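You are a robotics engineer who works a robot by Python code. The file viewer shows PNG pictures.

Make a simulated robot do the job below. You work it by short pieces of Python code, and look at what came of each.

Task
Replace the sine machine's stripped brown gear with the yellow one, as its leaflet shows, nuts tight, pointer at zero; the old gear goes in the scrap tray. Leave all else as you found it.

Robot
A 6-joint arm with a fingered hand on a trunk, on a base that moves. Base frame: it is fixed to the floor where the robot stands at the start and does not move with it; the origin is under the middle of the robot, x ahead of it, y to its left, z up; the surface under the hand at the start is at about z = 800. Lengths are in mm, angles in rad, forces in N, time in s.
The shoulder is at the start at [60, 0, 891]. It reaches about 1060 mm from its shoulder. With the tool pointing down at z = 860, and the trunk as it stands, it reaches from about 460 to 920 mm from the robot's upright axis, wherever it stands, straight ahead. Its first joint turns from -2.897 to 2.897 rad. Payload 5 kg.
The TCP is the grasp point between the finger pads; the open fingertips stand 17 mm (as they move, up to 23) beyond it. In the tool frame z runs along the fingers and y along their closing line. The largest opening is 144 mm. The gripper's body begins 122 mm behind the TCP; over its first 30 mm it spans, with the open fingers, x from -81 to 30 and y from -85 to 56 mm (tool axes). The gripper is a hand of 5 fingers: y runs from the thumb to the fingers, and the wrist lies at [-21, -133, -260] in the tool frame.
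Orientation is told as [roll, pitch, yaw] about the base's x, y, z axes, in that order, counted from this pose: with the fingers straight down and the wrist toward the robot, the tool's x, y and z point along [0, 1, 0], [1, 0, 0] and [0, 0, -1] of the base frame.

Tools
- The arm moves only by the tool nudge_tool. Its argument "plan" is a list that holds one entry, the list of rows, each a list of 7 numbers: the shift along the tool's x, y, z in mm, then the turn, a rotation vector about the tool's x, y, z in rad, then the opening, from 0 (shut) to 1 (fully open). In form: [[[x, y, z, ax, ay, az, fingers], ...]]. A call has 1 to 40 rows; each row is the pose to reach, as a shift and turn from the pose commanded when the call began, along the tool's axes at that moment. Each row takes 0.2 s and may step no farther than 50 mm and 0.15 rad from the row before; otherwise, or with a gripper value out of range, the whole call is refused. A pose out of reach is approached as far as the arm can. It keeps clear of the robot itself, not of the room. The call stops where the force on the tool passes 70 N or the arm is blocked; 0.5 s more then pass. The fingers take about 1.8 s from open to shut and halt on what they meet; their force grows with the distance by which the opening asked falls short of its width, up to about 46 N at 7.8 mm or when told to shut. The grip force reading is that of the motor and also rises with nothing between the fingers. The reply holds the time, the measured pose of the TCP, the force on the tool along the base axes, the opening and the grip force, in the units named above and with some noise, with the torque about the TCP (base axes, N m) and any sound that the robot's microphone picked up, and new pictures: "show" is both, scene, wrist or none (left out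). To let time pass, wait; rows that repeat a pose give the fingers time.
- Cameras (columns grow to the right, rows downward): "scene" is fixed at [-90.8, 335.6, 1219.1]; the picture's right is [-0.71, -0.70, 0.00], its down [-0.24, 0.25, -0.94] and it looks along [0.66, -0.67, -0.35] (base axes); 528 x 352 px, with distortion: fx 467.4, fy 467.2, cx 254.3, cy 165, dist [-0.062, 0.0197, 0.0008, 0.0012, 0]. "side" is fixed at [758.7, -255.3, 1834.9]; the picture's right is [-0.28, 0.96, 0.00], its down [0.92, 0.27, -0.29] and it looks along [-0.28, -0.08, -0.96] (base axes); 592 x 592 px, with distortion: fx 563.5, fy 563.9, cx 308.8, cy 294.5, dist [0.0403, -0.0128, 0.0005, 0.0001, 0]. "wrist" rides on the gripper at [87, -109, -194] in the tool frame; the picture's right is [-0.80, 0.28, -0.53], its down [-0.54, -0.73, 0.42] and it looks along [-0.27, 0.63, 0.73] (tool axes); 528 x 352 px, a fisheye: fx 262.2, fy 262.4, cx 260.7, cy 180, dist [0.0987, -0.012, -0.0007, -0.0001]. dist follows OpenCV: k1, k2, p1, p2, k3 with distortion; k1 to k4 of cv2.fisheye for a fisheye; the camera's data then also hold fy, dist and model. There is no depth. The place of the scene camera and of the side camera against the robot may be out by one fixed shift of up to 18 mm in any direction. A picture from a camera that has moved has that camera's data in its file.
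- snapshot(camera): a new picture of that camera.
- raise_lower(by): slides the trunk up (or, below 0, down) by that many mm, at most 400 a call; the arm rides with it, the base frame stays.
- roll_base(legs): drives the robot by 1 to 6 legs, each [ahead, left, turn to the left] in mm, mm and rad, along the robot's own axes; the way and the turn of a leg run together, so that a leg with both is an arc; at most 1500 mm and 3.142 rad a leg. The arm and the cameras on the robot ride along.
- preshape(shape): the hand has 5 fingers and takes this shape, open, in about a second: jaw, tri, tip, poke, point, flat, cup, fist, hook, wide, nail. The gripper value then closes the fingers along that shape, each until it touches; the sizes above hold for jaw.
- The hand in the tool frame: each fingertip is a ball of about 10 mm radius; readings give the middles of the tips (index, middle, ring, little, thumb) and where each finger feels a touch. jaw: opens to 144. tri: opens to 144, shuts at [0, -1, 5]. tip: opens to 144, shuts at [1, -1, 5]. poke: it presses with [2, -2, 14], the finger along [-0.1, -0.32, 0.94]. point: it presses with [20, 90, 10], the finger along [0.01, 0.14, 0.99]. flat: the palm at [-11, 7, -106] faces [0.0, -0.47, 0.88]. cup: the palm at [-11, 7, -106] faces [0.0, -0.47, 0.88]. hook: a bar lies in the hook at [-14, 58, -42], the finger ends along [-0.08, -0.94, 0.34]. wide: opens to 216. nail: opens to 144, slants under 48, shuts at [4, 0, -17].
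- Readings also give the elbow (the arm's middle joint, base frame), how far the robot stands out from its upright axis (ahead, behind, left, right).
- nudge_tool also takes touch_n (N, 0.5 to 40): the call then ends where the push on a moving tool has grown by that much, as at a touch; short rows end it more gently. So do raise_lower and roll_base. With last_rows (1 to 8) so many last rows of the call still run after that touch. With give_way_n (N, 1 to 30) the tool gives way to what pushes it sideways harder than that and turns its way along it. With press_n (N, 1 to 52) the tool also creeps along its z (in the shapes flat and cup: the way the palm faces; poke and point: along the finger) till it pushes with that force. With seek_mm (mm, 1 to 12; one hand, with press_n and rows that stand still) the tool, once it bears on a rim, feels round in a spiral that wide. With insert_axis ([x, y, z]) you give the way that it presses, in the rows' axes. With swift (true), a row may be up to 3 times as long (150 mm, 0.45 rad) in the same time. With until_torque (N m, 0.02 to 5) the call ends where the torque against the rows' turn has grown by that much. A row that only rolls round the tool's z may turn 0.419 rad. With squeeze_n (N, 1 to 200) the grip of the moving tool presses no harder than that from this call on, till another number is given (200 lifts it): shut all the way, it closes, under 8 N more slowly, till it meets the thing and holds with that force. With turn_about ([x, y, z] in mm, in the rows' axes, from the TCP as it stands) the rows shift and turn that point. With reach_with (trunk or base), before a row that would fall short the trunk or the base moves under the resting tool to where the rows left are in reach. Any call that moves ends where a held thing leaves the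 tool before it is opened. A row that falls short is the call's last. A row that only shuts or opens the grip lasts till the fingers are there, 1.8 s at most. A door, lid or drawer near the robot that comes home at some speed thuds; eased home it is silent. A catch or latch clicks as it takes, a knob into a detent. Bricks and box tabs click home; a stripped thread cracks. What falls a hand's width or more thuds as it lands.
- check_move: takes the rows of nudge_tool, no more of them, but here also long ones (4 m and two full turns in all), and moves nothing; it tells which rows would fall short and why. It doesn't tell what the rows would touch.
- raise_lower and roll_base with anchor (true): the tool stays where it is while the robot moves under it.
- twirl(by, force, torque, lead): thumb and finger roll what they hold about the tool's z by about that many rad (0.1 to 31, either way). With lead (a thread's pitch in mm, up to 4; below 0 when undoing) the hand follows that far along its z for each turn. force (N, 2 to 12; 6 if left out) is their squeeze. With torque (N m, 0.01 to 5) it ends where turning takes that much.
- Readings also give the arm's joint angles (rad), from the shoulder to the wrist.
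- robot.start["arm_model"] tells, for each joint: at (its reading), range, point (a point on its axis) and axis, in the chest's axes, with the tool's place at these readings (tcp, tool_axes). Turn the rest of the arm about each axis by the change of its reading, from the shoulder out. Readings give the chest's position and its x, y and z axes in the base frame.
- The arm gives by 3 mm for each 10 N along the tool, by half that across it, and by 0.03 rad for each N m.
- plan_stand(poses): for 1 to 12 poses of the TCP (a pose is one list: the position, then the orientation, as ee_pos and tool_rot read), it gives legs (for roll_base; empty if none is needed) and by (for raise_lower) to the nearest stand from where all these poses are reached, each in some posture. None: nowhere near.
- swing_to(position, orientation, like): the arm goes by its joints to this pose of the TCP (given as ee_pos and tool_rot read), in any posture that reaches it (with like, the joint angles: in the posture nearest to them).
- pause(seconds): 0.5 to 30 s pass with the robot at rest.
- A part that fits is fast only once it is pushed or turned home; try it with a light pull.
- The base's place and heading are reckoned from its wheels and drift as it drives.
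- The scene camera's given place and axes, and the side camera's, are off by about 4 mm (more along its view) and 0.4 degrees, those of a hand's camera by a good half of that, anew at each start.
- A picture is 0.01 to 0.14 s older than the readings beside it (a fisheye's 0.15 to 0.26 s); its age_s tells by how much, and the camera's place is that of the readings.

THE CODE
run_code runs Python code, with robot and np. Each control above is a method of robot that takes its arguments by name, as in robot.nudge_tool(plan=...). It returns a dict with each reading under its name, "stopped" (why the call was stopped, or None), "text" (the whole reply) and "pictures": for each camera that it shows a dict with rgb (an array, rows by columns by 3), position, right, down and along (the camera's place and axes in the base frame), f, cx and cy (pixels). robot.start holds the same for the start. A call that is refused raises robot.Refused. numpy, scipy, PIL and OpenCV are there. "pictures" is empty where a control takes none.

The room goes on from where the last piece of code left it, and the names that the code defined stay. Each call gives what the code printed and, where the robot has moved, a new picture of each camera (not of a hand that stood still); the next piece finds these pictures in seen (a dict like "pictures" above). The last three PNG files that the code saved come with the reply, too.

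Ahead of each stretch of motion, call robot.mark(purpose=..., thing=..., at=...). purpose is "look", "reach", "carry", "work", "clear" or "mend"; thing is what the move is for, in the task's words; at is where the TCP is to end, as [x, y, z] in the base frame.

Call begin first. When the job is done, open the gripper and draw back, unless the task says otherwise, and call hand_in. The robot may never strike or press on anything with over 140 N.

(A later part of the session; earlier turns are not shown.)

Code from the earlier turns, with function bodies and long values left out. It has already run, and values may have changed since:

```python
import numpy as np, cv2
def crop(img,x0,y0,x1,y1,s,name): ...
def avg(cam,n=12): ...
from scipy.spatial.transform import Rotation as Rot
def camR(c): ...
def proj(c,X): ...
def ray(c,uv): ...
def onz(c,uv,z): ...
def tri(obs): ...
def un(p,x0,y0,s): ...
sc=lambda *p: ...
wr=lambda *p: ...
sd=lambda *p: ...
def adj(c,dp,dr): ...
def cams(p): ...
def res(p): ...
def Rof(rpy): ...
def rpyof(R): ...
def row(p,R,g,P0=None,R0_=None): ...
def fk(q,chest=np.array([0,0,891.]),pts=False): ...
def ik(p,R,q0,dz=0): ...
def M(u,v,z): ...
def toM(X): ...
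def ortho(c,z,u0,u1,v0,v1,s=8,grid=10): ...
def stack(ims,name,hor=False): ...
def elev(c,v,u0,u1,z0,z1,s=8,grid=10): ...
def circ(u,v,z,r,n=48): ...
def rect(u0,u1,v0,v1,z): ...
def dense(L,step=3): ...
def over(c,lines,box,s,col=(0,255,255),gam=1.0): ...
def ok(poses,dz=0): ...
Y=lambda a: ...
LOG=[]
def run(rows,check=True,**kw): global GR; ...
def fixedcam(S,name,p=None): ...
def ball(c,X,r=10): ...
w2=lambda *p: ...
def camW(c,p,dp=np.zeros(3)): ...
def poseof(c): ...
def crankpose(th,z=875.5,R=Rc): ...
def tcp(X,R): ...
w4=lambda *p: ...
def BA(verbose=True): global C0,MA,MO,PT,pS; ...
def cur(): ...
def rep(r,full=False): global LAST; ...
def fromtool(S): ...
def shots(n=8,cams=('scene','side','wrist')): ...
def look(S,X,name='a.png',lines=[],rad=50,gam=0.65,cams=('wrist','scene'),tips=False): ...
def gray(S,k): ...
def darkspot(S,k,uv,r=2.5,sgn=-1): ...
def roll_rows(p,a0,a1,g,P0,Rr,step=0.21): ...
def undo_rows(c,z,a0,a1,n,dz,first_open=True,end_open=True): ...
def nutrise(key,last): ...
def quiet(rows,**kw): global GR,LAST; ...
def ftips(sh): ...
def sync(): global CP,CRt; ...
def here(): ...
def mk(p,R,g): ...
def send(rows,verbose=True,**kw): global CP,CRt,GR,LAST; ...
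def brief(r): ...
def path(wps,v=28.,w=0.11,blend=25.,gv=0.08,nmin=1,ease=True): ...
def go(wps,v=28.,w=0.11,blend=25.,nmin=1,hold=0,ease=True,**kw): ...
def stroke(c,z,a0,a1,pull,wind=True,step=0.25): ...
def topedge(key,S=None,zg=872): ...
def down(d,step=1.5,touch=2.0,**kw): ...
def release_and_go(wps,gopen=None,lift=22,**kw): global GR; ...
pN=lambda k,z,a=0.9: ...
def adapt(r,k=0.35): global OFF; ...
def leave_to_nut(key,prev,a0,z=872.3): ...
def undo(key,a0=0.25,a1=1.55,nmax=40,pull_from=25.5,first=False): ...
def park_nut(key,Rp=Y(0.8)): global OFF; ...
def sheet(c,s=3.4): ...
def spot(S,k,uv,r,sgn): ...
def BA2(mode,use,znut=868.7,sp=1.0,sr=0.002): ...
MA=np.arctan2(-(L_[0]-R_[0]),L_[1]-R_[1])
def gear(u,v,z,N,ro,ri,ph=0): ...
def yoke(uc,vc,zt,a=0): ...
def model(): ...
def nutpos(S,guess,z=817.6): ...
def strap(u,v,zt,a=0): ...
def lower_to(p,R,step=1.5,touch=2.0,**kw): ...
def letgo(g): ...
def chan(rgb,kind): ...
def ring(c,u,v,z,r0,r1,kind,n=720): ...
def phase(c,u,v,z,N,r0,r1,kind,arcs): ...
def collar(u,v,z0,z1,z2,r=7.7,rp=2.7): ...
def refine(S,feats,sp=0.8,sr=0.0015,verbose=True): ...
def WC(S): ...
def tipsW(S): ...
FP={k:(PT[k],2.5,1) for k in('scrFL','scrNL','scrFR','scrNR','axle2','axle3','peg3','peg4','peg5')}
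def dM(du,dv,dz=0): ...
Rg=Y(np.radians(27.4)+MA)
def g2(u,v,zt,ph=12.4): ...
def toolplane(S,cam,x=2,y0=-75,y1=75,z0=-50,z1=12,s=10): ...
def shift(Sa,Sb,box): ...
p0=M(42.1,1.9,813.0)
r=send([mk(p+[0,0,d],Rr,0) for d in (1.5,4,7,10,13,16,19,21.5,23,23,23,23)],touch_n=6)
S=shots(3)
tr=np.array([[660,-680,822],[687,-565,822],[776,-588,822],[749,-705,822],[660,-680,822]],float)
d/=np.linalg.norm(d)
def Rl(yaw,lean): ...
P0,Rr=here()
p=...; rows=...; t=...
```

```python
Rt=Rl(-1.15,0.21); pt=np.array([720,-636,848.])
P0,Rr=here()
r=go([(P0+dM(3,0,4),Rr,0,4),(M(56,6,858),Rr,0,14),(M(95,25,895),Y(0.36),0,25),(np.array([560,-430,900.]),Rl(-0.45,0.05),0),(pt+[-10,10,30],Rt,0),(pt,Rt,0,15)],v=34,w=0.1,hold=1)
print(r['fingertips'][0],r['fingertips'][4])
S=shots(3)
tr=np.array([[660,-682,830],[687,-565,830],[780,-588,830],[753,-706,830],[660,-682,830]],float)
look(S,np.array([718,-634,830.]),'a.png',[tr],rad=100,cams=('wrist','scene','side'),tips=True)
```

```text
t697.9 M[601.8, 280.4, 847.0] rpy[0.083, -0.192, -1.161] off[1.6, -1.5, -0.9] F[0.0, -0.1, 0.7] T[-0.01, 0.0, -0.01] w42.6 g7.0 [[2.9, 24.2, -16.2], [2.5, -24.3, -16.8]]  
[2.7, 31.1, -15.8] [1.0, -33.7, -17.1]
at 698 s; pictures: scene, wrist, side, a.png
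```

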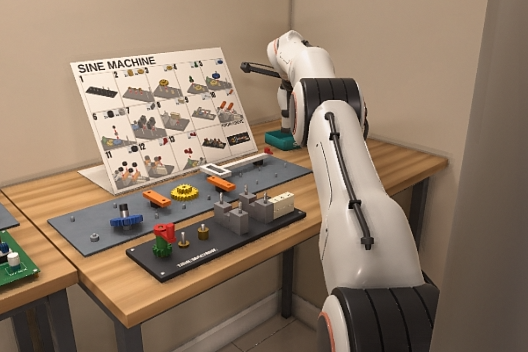

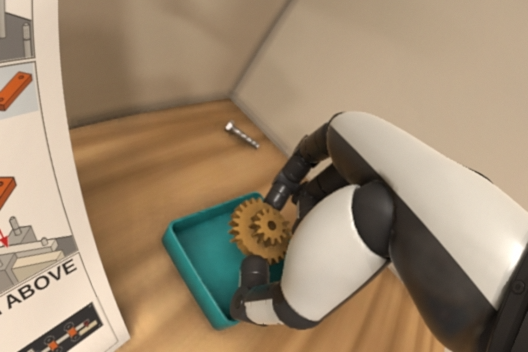

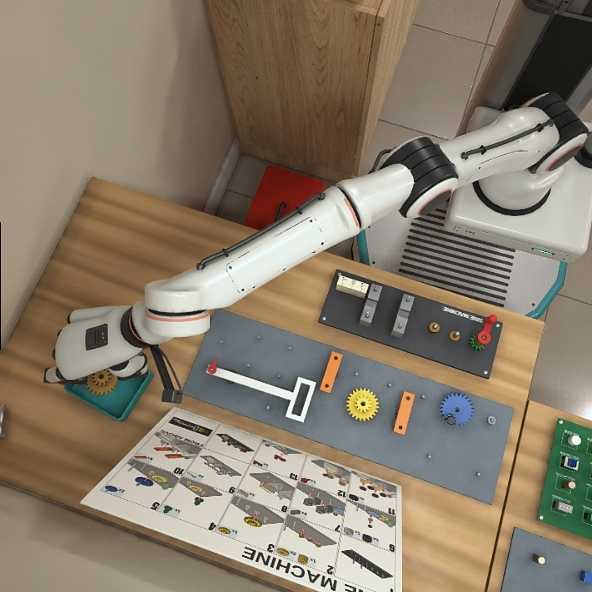

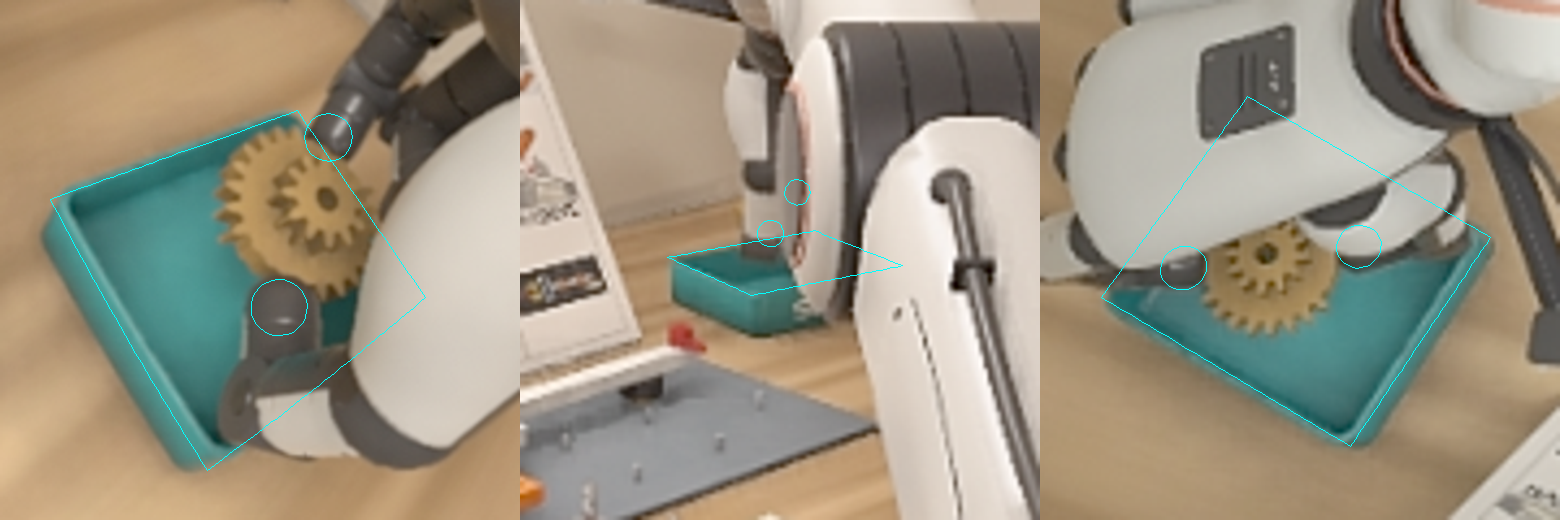

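```python
r=lower_to(np.array([722.5,-641,805.]),Rt,step=4.5,touch=2.5); print(r['ee_pos'])
S=shots(3)
look(S,np.array([718,-634,820.]),'a.png',[tr],rad=100,cams=('wrist','side'),tips=True)
```

```text
t700.7 M[608.0, 282.5, 805.4] rpy[0.081, -0.192, -1.161] off[1.2, -2.6, -0.4] F[-0.2, -0.7, 1.9] T[0.02, 0.05, 0.0] w42.6 g7.4 [[2.8, 24.0, -16.5], [2.0, -26.8, -16.2]]  stopped in row 10: the force on the tool changed by as much as was asked; the commanded po
[723.6, -644.3, 805.4]
at 701 s; pictures: scene, wrist, side, a.png
```

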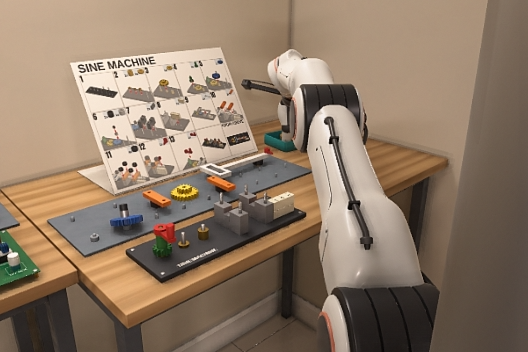

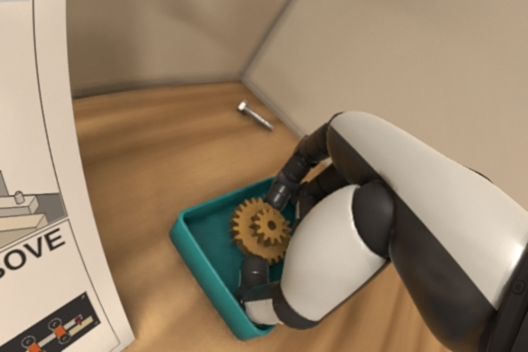

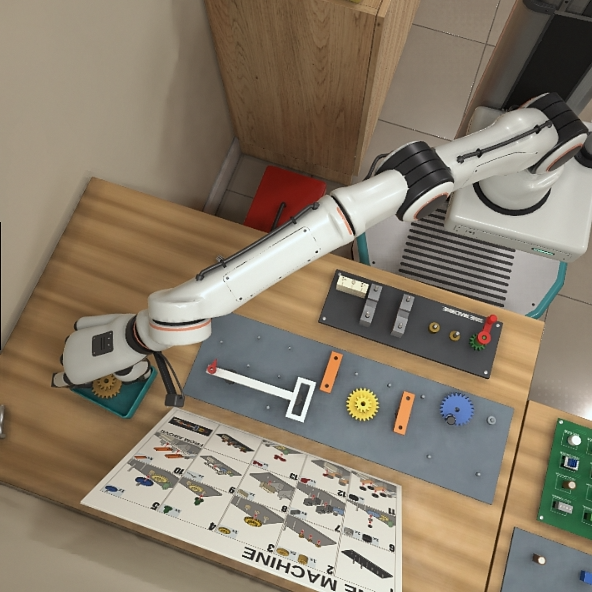

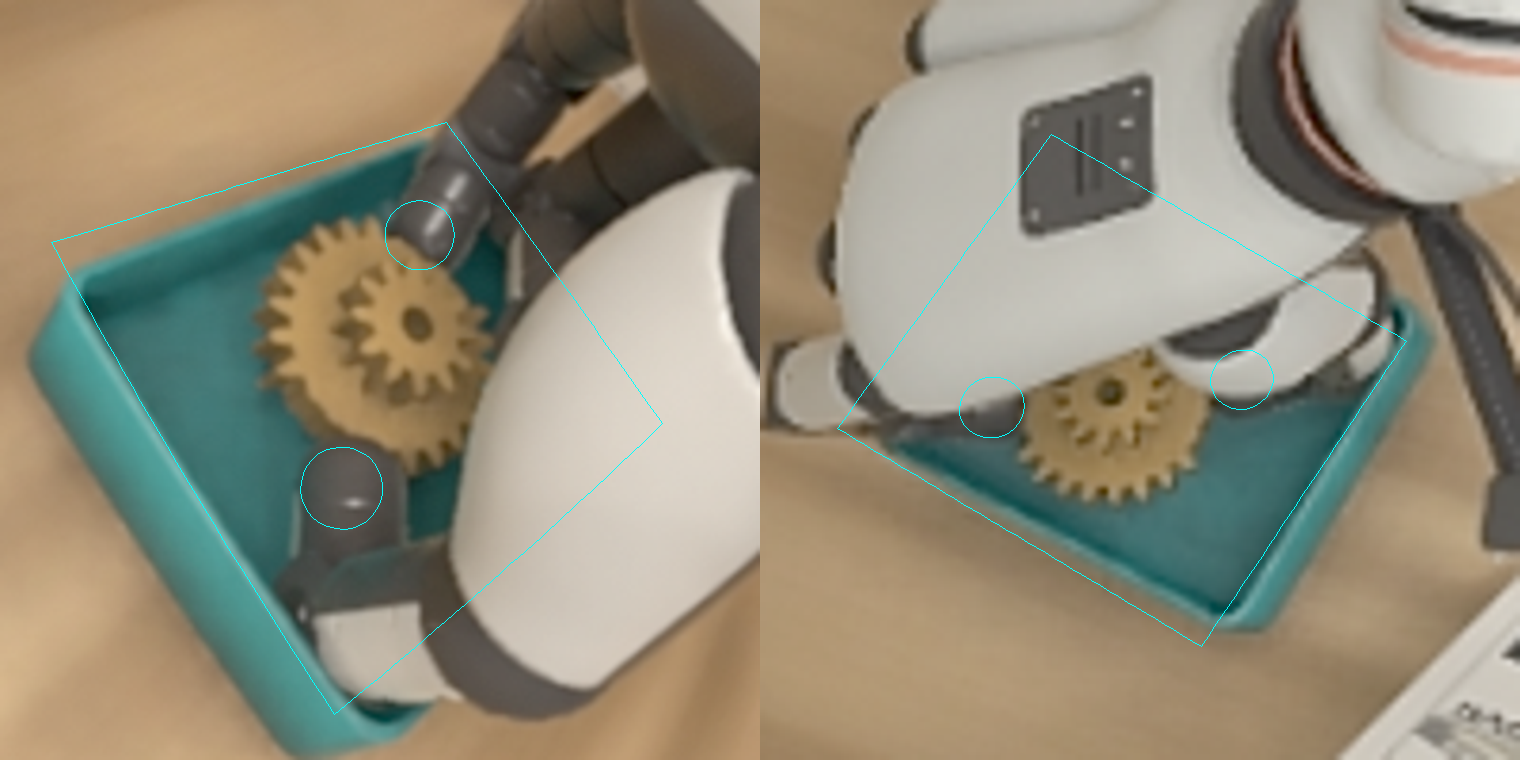

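```python
tk=[k for k in LOG[-1].keys() if 'touch' in k or 'feel' in k]; print(tk, LOG[-1][tk[0]])
for L in LOG:
    if L['clock']>656 and L['clock']<690:
        t=np.array(L['fingertips']); 
        print(round(L['clock'],1),L['shape'],'z',L['ee_pos'][2],'w',L['width'],'g',L['gripper_force'],'F',L['contact_force'],t[0],t[4],L.get(tk[0]))
print('--- contacts far from ball centres')
for L in LOG:
    c_=L.get(tk[0])
    if c_:
        t=np.array(L['fingertips'])
        for q in (c_ if not isinstance(c_,dict) else c_.values()):
            if q is None: continue
            q=np.array(q,float); j=0 if np.linalg.norm(q-t[0])<np.linalg.norm(q-t[4]) else 4
            dd=q-t[j]
            if np.linalg.norm(dd)>10.8: print(round(L['clock'],1),L['shape'],L['width'],'idx' if j==0 else 'thb',dd.round(1),round(np.linalg.norm(dd),1))
```

```text
['touch'] [[2.8, 24.0, -16.5], None, None, None, [2.0, -26.8, -16.2]]
657.7 tip z 857.5 w 38.3 g 0.1 F [0.4, 0.2, 0.0] [-0.4 28.9  5.8] [  0.4 -30.6   4.5] None
659.2 tip z 842.2 w 38.3 g 0.0 F [-0.3, -0.1, -0.4] [-0.4 28.9  5.8] [  0.4 -30.6   4.5] None
660.9 tip z 843.5 w 21.5 g 7.1 F [0.4, 0.2, 2.5] [-0.6 20.8  5.7] [ -0.3 -23.4   3.8] [[0.1, 17.0, 10.0], None, None, None, [0.1, -14.3, 7.1]]
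662.0 tip z 847.8 w 19.6 g 8.5 F [-0.1, 1.0, 8.0] [ 1.6 13.9  3.8] [  0.8 -13.    2. ] [[-0.6, 12.2, 13.5], None, None, None, [-1.7, -13.9, 12.2]]
664.6 tip z 862.4 w 35.3 g 0.0 F [0.3, 0.0, 1.1] [ 0.1 29.6  5.8] [  0.6 -30.3   3.6] None
668.0 nail z 862.5 w 41.3 g 0.0 F [-0.5, 0.2, -0.4] [  2.1  31.4 -15.7] [  1.9 -31.5 -17.9] None
670.1 nail z 824.8 w 41.3 g 0.1 F [-0.2, 0.2, -0.4] [  2.1  31.4 -15.7] [  1.9 -31.5 -17.9] None
671.9 nail z 816.4 w 41.3 g 0.1 F [0.7, 0.0, 1.0] [  2.1  31.4 -15.7] [  1.9 -31.5 -17.9] None
673.2 nail z 816.5 w 40.2 g 4.6 F [-0.3, 0.3, -0.1] [  1.5  30.4 -15.4] [  2.1 -32.  -17.2] [[0.7, 24.7, -7.5], None, None, None, [2.0, -24.4, -7.1]]
674.6 nail z 820.1 w 36.9 g 0.1 F [0.0, 0.1, -0.4] [  2.8  29.2 -15.7] [  2.1 -29.8 -17.6] None
676.0 nail z 819.7 w 35.8 g 0.1 F [0.6, 0.2, 2.1] [  3.2  28.5 -16. ] [  2.6 -28.8 -18.3] [[7.0, 22.4, -5.0], None, None, None, [-1.9, -19.4, -6.1]]
676.9 nail z 818.9 w 32.6 g 5.3 F [-0.5, -0.9, 0.5] [  3.1  26.3 -17.1] [  2.  -24.9 -19.4] [[8.7, 19.2, -6.1], None, None, None, [1.9, -17.1, -12.5]]
678.0 nail z 819.7 w 25.7 g 3.6 F [-1.6, 0.2, 1.0] [  2.7  22.8 -16.1] [  3.6 -24.3 -17.7] [[1.5, 15.3, -14.8], None, None, None, [2.0, -15.0, -15.9]]
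679.8 nail z 832.6 w 23.8 g 3.5 F [-0.4, -0.7, 0.0] [  2.7  22.3 -16. ] [  3.  -21.7 -18.4] [[3.0, 14.3, -6.7], None, None, None, [1.0, -15.3, -7.5]]
681.2 nail z 835.1 w 17.1 g 5.3 F [-0.6, 0.1, -0.1] [  4.9  16.8 -17.1] [  3.6 -17.1 -19.1] None
683.9 nail z 856.0 w 54.7 g 0.1 F [0.4, -0.2, -0.5] [  1.2  37.7 -10.6] [ -1.2 -39.5 -10.2] None
685.6 nail z 816.1 w 55.1 g 0.0 F [0.1, 0.0, 0.1] [  1.2  37.7 -10.6] [  0.6 -38.8 -10.7] None
687.2 nail z 813.0 w 55.1 g 0.1 F [-0.9, -0.3, 0.2] [  1.2  37.7 -10.6] [  0.6 -38.8 -10.7] None
689.3 nail z 806.2 w 45.9 g 7.3 F [-0.3, -2.2, -0.8] [  2.   31.  -16.8] [  1.6 -34.4 -16.3] [[3.2, 23.6, -16.5], None, None, None, [3.1, -25.4, -15.4]]
--- contacts far from ball centres
330.6 tip 32.3 idx [ 3.6  1.9 12.4] 13.1
333.6 tip 32.4 thb [ 4.1 -4.4 14.2] 15.4
673.2 nail 40.2 thb [-0.1  7.6 10.1] 12.6
676.0 nail 35.8 idx [ 3.8 -6.1 11. ] 13.1
676.0 nail 35.8 thb [-4.5  9.4 12.2] 16.0
676.9 nail 32.6 idx [ 5.6 -7.1 11. ] 14.2
679.8 nail 23.8 idx [ 0.3 -8.   9.3] 12.3
679.8 nail 23.8 thb [-2.   6.4 10.9] 12.8
at 701 s; pictures: none, as the robot has not moved
```

```python
S=shots(3); S['side']=avg('side',10)
cs=fixedcam(S,'side')
for ch in (0,1): 
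    try: print('large',phase(cs,163.1,173.0,813,24,24.5,28.5,ch)); print('small',phase(cs,163.1,173.0,825.7,12,11.5,15,ch)); print('green',phase(cs,0,0,823,12,11.5,15,ch))
    except Exception as e: print(e)
a=ortho(cs,815,120,206,130,216,s=8); b=ortho(cs,823,-43,43,-43,43,s=8)
stack([a,b],'a.png',True)
print(FP.keys())
```

```text
phase() missing 1 required positional argument: 'arcs'
phase() missing 1 required positional argument: 'arcs'
dict_keys(['scrFL', 'scrNL', 'scrFR', 'scrNR', 'axle2', 'axle3', 'peg3', 'peg4', 'peg5', 'yellow', 'col1', 'pegA', 'pegB'])
at 701 s; pictures: a.png
```

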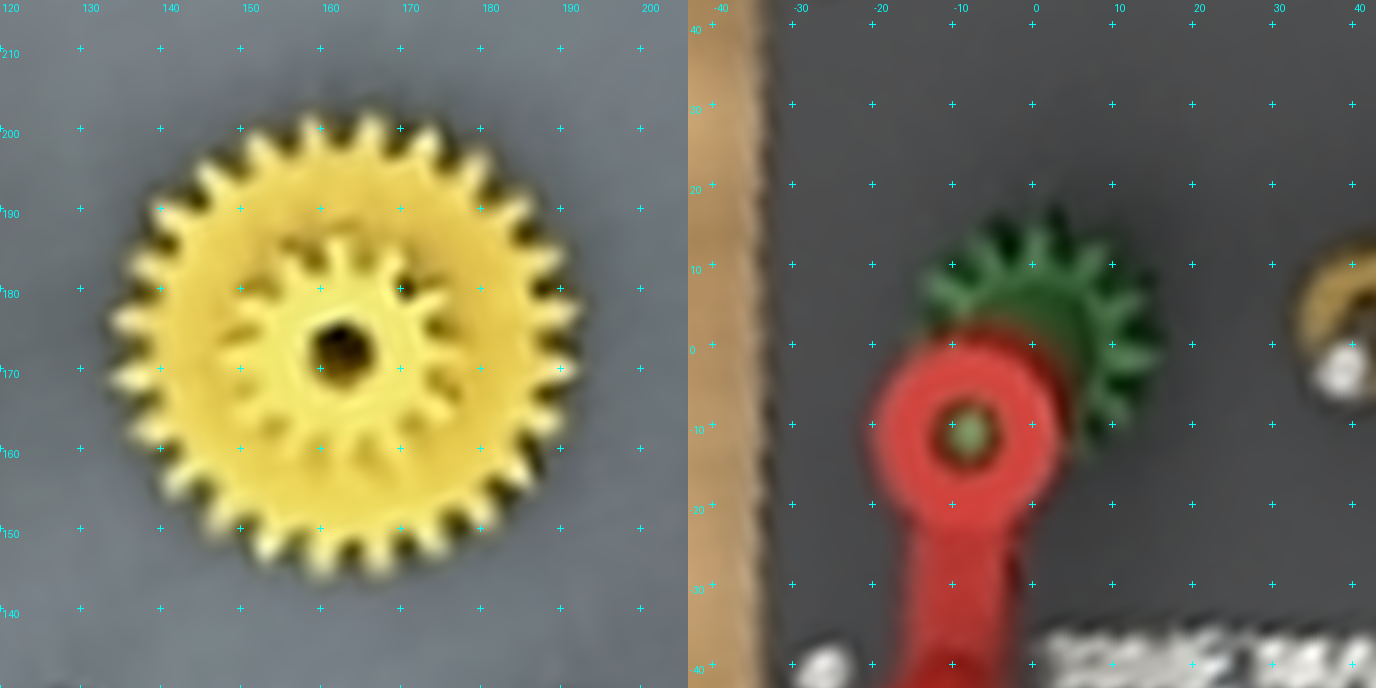

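```python
robot.mark(purpose='clear',thing='brown gear',at=[722,-642,870])
P0,Rr=here()
r=send([mk(P0+[0,0,1],Rr,0.345),mk(P0+[0,0,4],Rr,0.36),mk(P0+[0,0,10],Rr,0.38),mk(P0+[0,0,20],Rr,0.38),mk(P0+[-1,1,34],Rr,0.38),mk(P0+[-3,3,52],Rr,0.38)]); print(r.get('touch'))
S=shots(2)
look(S,np.array([718,-634,820.]),'a.png',[tr],rad=100,cams=('wrist','side'),tips=True)
```

```text
t703.1 M[603.5, 276.9, 856.8] rpy[0.082, -0.195, -1.161] off[-1.2, -0.8, -1.0] F[-0.5, -0.4, -0.2] T[-0.01, 0.04, -0.01] w54.8 g0.1   
None
at 703 s; pictures: scene, wrist, side, a.png
```

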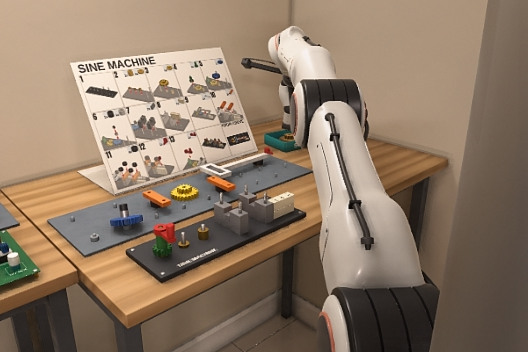

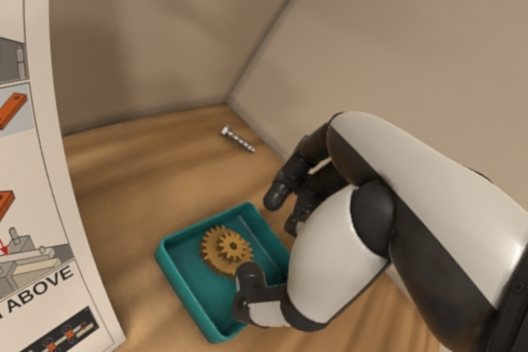

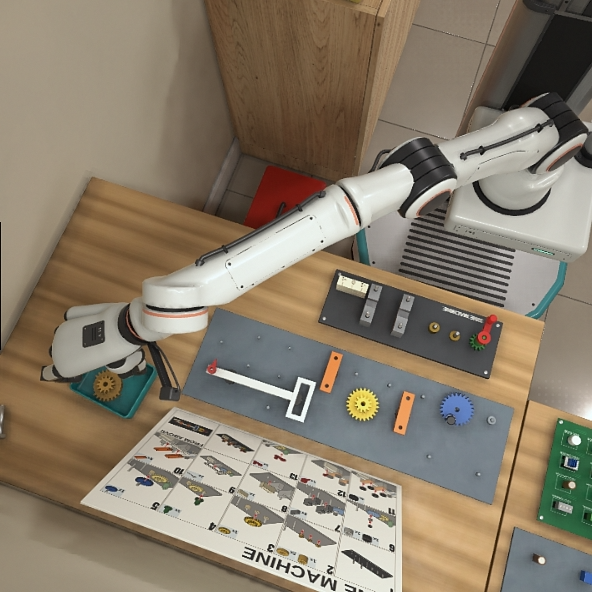

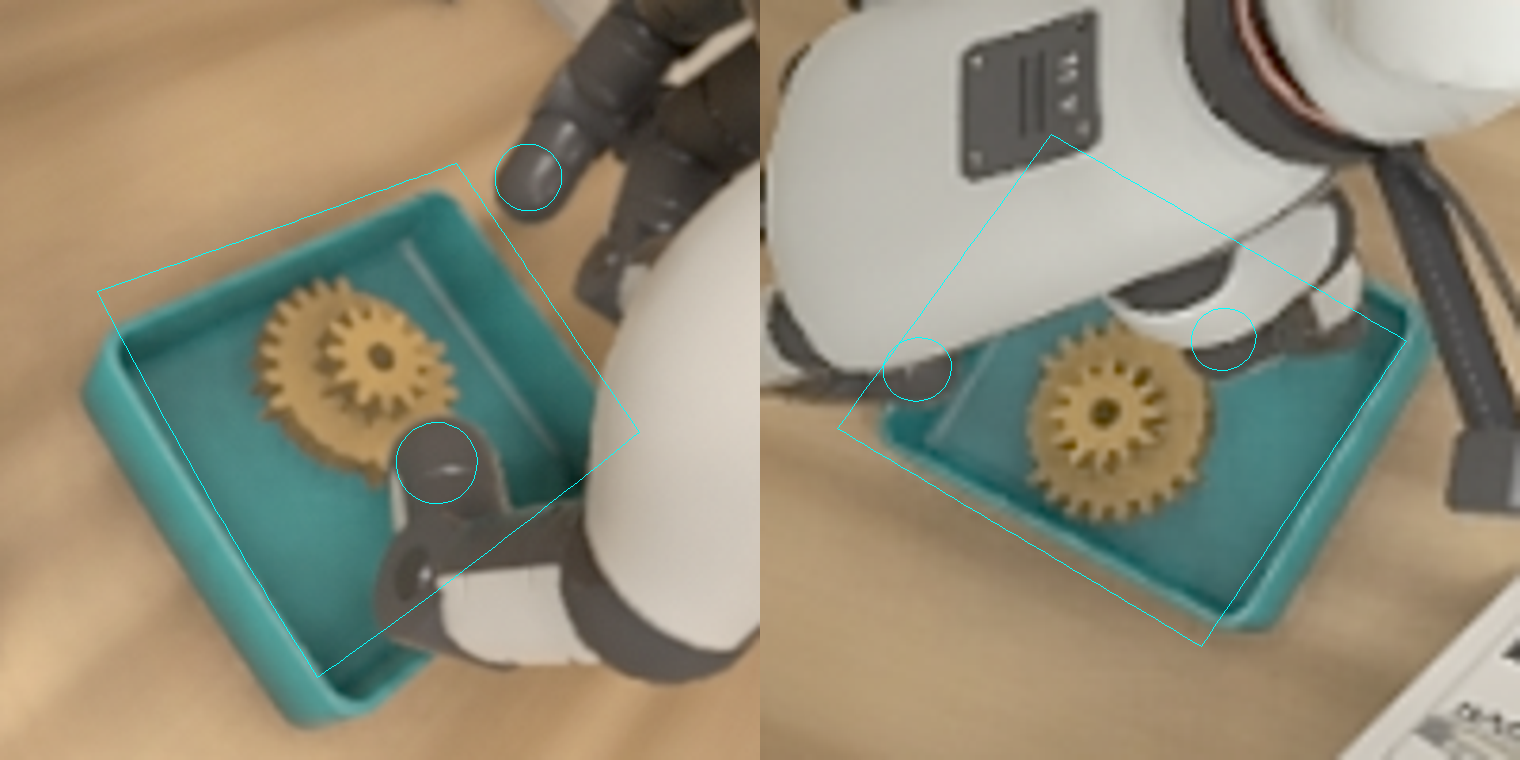

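```python
def RT(yaw,phi): return Y(yaw)@Rot.from_rotvec([-phi,0,0]).as_matrix()
print(RT(0,0.25).round(2))
def chk(seq):
    rows=[mk(p,R,0.3) for p,R in seq]; t=robot.check_move(plan=[rows])['text']; return ('ok' if 'every row' in t else t[:260])
for ang in (106,121,136):
    yaw=np.radians(ang-90)+MA
    pre=[(np.array([600,-450,900.]),Rl(-0.45,0.1)),(M(163,173,860),RT(yaw,0.25)),(M(163,173,803),RT(yaw,0.25))]
    print(ang,round(yaw,3),'mat',chk(pre))
    print('   axle',chk(pre+[(M(100,90,850),RT(yaw,0.25)),(M(40,3,845),RT(yaw,0.25)),(M(40,3,812),RT(yaw,0.25))]))
```

```text
[[ 0.    0.97  0.25]
 [ 1.    0.    0.  ]
 [ 0.    0.25 -0.97]]
106 0.235 mat ok
   axle would fall short: row 5 (row 5: the arm would meet the robot's body; short by 4.0 mm and 0.0 rad; another posture of the arm reaches the last pose; with reach_with the robot looks for a place from which the rows are in reach)
fingertips at the last pose, as no
121 0.496 mat ok
   axle ok
136 0.758 mat ok
   axle ok
at 703 s; pictures: scene, wrist, side
```

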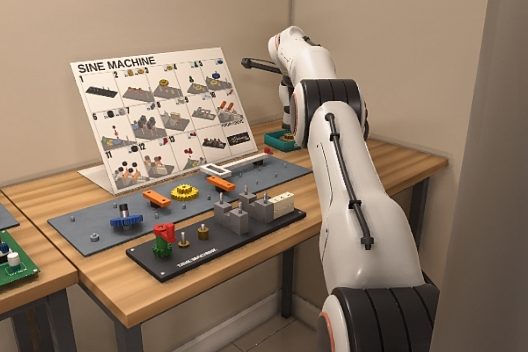

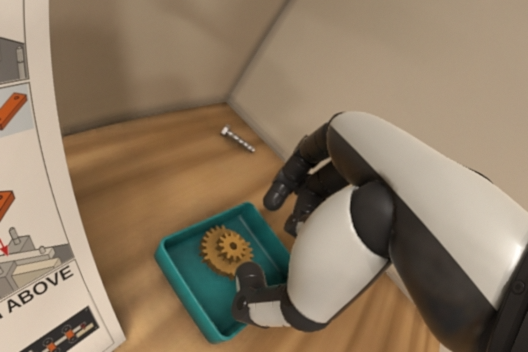

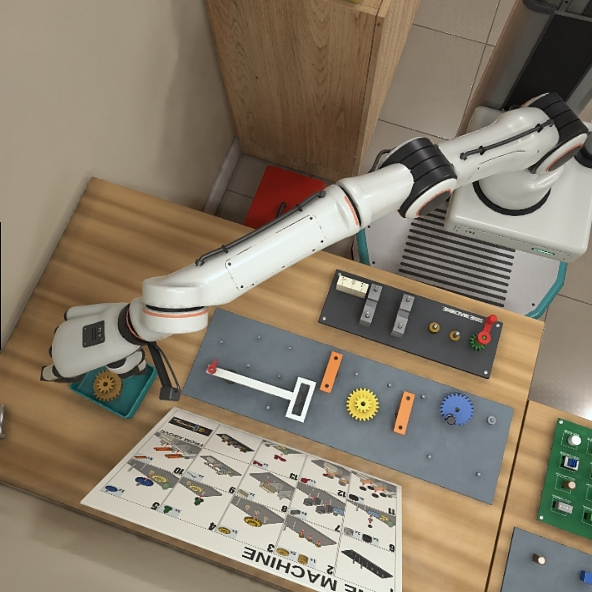

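```python
PHI=np.radians(13.0); AY=76.2
def yawof(a): return np.radians(a-90)+MA
RY=RT(yawof(AY),PHI)
def eh(a): return dM(np.cos(np.radians(a)),np.sin(np.radians(a)),0)
YC=M(163.1,173.0,805.0)
nailT=np.array([2.0,-33.0+9.4,-17.9+12.4])
pY=YC-30.3*eh(AY)-RY@nailT; print(toM(pY))
robot.mark(purpose='reach',thing='yellow gear',at=pY.round(1).tolist())
r=go([(np.array([690,-600,890.]),Rl(-1.05,0.21),0.36),(M(330,150,895),RT(-0.6,0.22),0.33),(pY+[0,0,55],RY,0.312),(pY+[0,0,26],RY,0.312,14)],v=36,hold=2)
print(r['fingertips'][0],r['fingertips'][4])
S=shots(6); refine(S,['peg3','peg4','peg5','yellow','pegA','pegB','scrFL'])
c=WC(S)
look(S,M(163,165,825),'a.png',[],rad=65,tips=True)
```

```text
[163.59 166.63 804.95]
t708.0 M[163.7, 167.4, 829.9] rpy[0.003, -0.225, -0.289] off[0.6, 0.3, -0.9] F[-0.1, 0.4, -0.5] T[0.01, 0.04, 0.01] w43.3 g0.1  {'mean force': [0.08, -0.13, 0.06]} 
[2.3, 32.2, -15.8] [2.3, -33.2, -17.1]
refined [163.88 167.93 831.26] vs ee [0.14 0.58 1.36] {'peg3': [0.3, 0.3], 'peg4': [-0.6, -0.1], 'yellow': [0.2, -0.2], 'pegA': [-0.2, -0.1], 'pegB': [0.3, 0.0]}
at 708 s; pictures: scene, wrist, side, a.png
```

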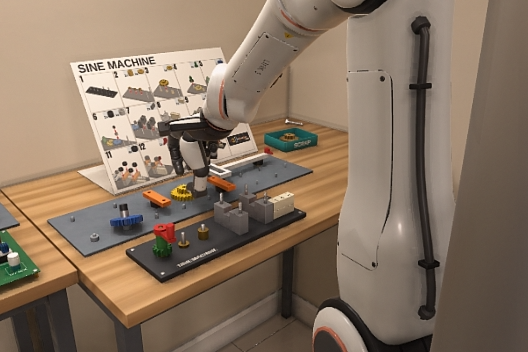

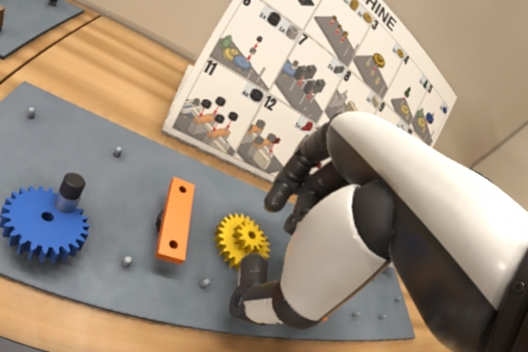

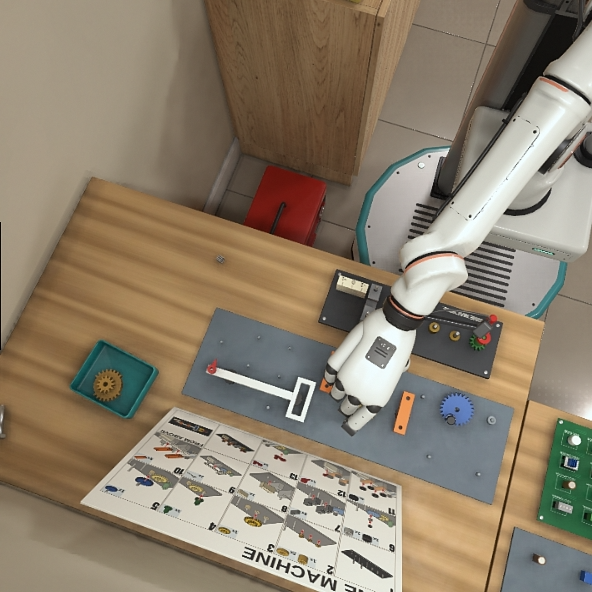

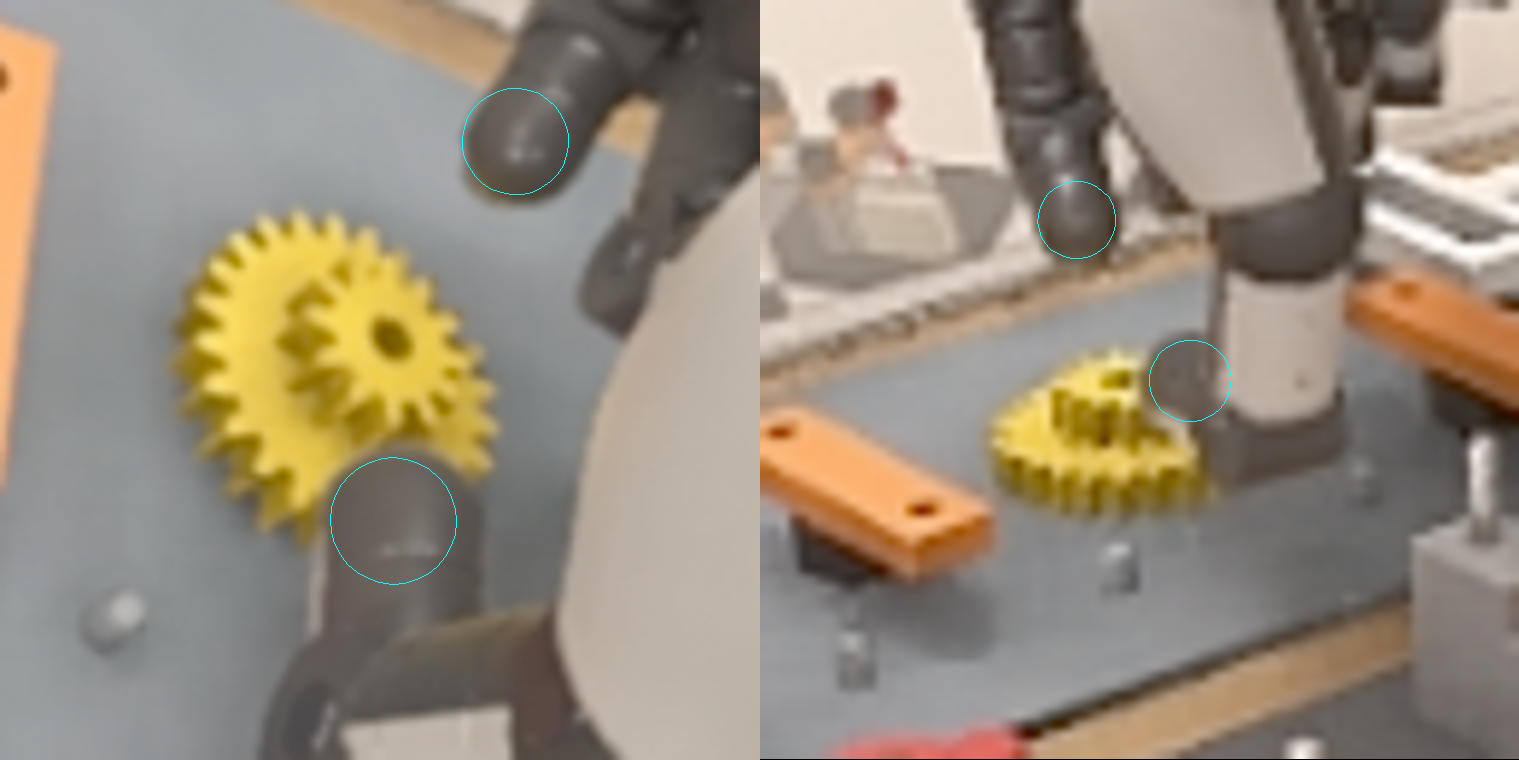

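```python
SY=S
for kind in ('y','lum','g'):
    try:
        print(kind,'large',phase(c,163.1,173,815,24,25,28,kind,[(40,130),(130,230),(-60,40)]),'small',phase(c,163.1,173,825.7,12,12,15,kind,[(130,300),(0,359)]))
    except Exception as e: print(kind,e)
L=[gear(163.1,173,825.7,12,15.4,10.7,np.radians(1)),gear(163.1,173,815,24,28.5,24,np.radians(8.7)),circ(163.1,173,805,28.5),circ(163.1,173,825.7,3.5)]
uv=proj(c,M(163,173,815))[0]
a=over(c,L,(uv[0]-38,uv[1]-38,uv[0]+38,uv[1]+38),10); b=over(c,[],(uv[0]-38,uv[1]-38,uv[0]+38,uv[1]+38),10)
stack([a,b],'a.png',True)
```

```text
y 'y'
lum 'lum'
g 'g'
at 708 s; pictures: a.png
```

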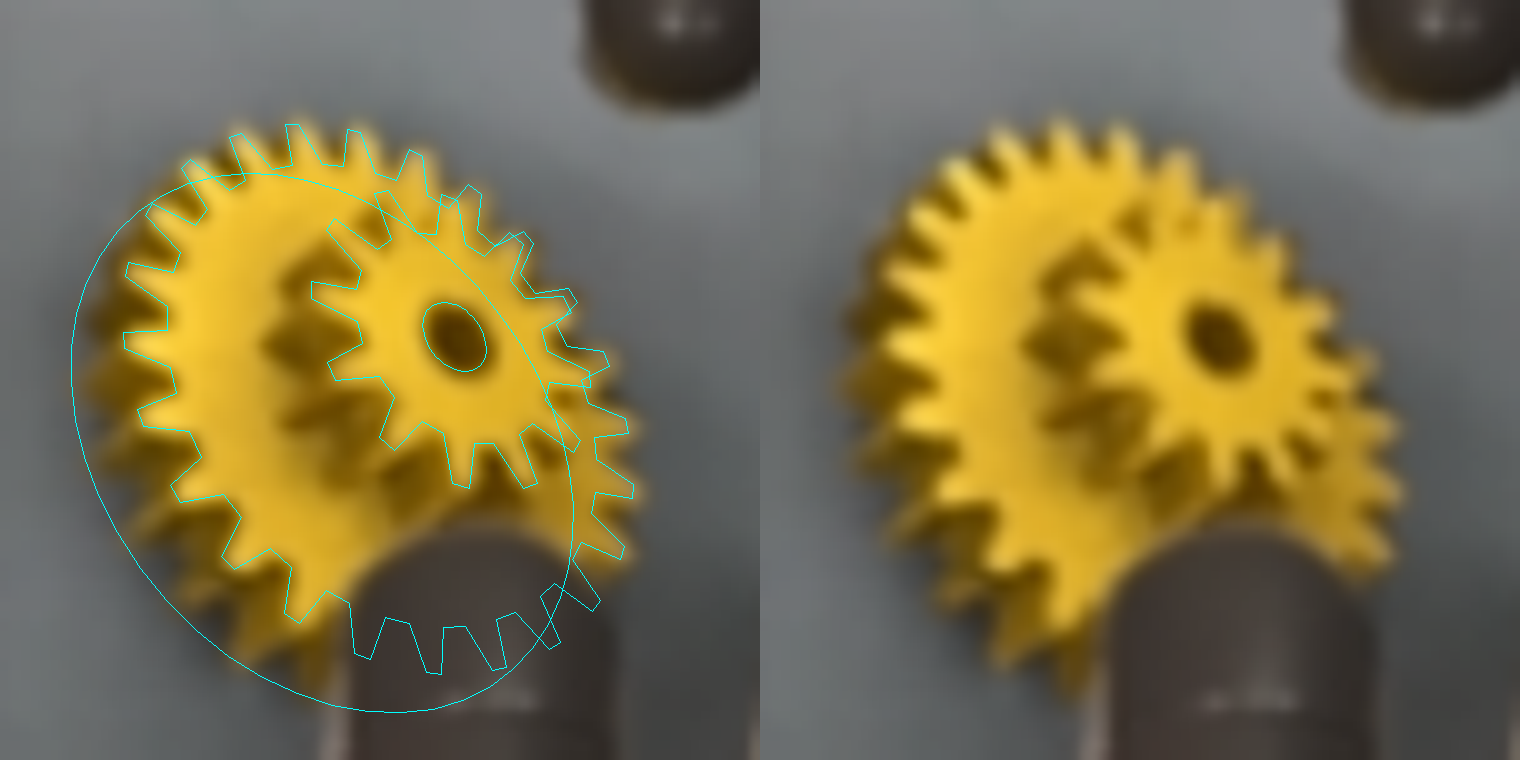

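```python
r=lower_to(M(163.9,165.3,809.5),RY,step=4.3,touch=2.0); 
if not r['stopped']: r=lower_to(M(163.9,165.3,802.5),RY,step=1.2,touch=2.0)
print(r['fingertips'][0],r['fingertips'][4],r.get('touch'))
S=shots(6); refine(S,['peg3','peg4','pegA','pegB','yellow'])
look(S,M(163,165,815),'a.png',L,rad=55,tips=True)
```

```text
t709.4 M[163.7, 165.3, 808.9] rpy[0.003, -0.223, -0.289] off[-0.1, 0.7, -0.5] F[0.2, -0.8, -0.2] T[-0.01, -0.03, -0.02] w43.3 g0.1   
t710.9 M[164.1, 165.6, 806.8] rpy[0.003, -0.223, -0.289] off[-0.3, 0.2, 0.0] F[1.1, 0.4, 1.0] T[0.0, 0.1, -0.04] w43.3 g0.0 [[1.4, -36.1, -6.7]]  stopped in row 5: the force on the tool changed by as much as was asked; the commanded pos
[2.3, 32.2, -15.8] [2.5, -33.7, -18.1] [None, None, None, None, [1.4, -36.1, -6.7]]
refined [164.88 166.22 806.73] vs ee [ 0.76  0.65 -0.07] {'peg3': [0.3, 0.3], 'peg4': [-1.0, 0.2], 'pegA': [0.1, -0.1], 'pegB': [0.3, -0.0], 'yellow': [-0.0, -1.4]}
at 711 s; pictures: scene, wrist, side, a.png
```

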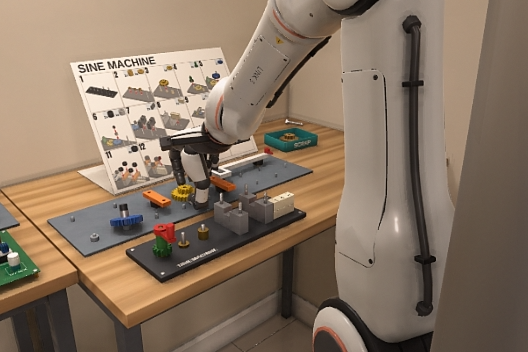

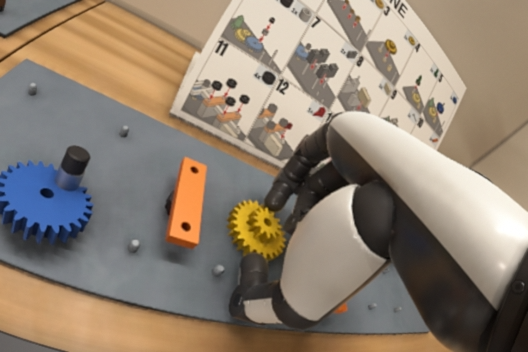

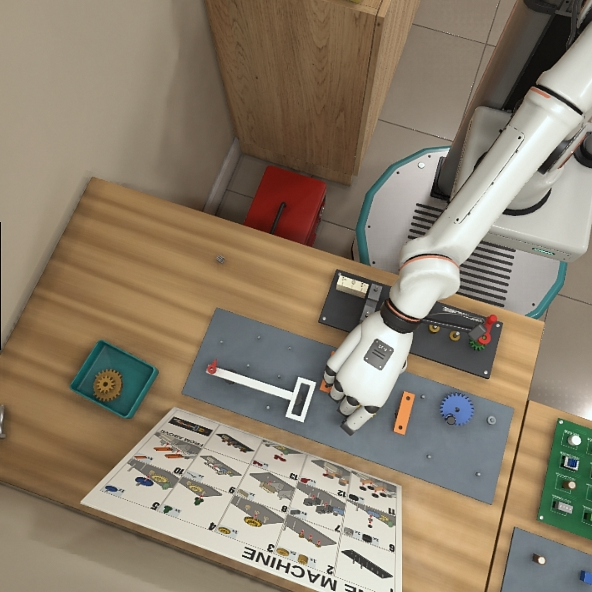

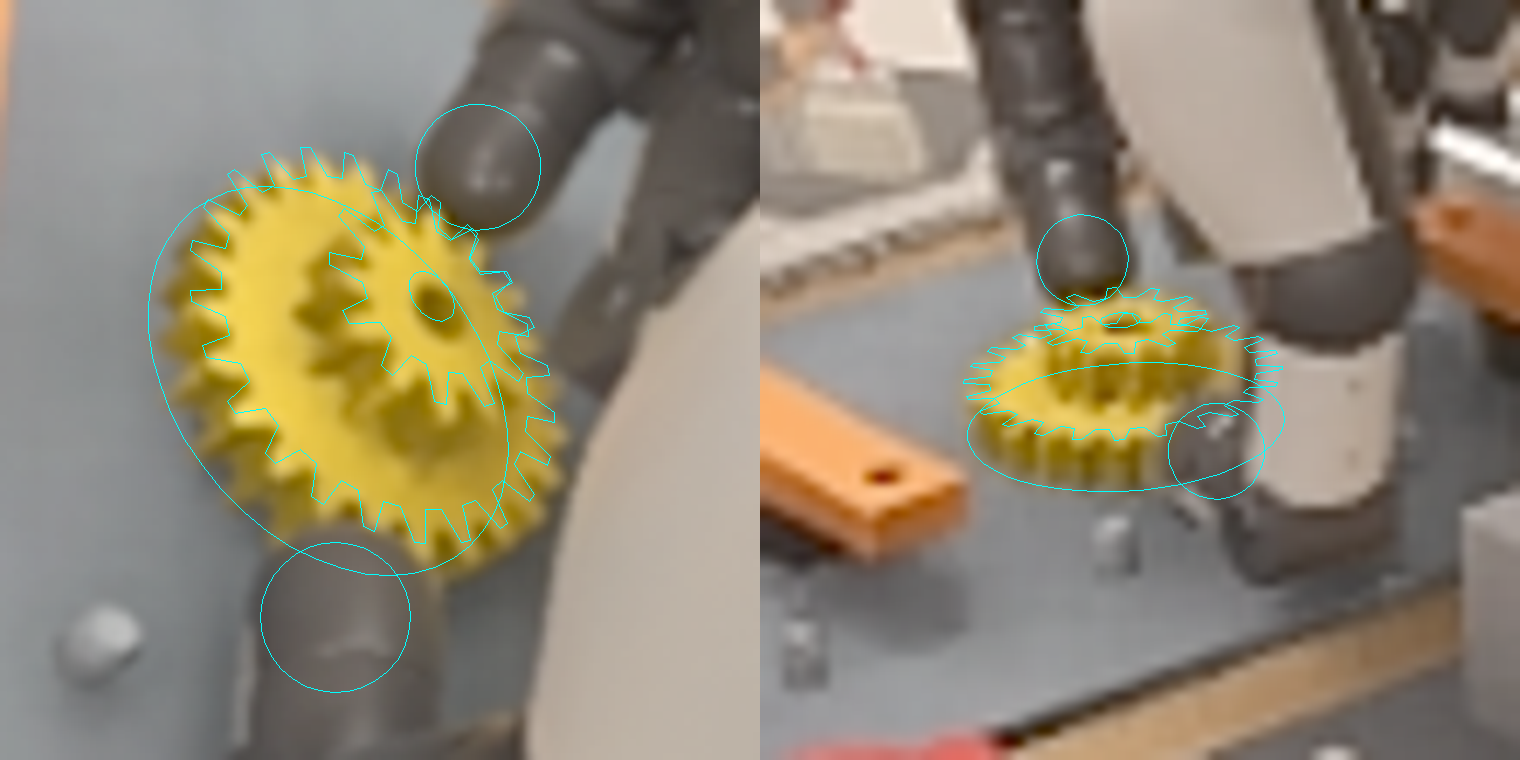

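```python
RY0=RT(yawof(AY),0.0)
P0,Rr=here()
pG=M(163.1,172.4,813.6)-2.5*RY0[:,0]*[1,1,0]; pG=pG+dM(-0.4,-0.6,0); print(toM(pG))
robot.mark(purpose='mend',thing='yellow gear',at=pG.round(1).tolist())
rows=[mk(P0+[0,0,3],RT(yawof(AY),np.radians(10)),0.312),mk(P0+[0,0,6]+1*eh(AY),RT(yawof(AY),np.radians(5.5)),0.312),mk(P0*0.5+pG*0.5+[0,0,4],RT(yawof(AY),np.radians(1.5)),0.29),mk(pG,RY0,0.24),mk(pG,RY0,0.24),mk(pG,RY0,0.24)]
r=send(rows); print(r['fingertips'][0],r['fingertips'][4],r.get('touch'))
S=shots(6); refine(S,['peg3','peg4','pegA','pegB','yellow'])
look(S,M(163,170,820),'a.png',L,rad=50,tips=True)
```

```text
[165.13 171.2  813.6 ]
t712.5 M[166.0, 170.3, 813.2] rpy[-0.001, -0.002, -0.289] off[-1.1, -0.3, -0.3] F[-0.1, -0.1, -0.1] T[0.01, 0.01, 0.03] w34.9 g0.0  {'mean force': [0.36, -0.16, 0.01]} 
[3.0, 28.0, -15.8] [1.8, -29.4, -18.3] None
refined [165.88 172.63 812.66] vs ee [-0.13  2.37 -0.54] {'peg3': [0.5, 0.0], 'peg4': [-0.5, -0.2], 'pegA': [-0.2, -0.1], 'pegB': [0.1, 0.2]}
at 713 s; pictures: scene, wrist, side, a.png
```

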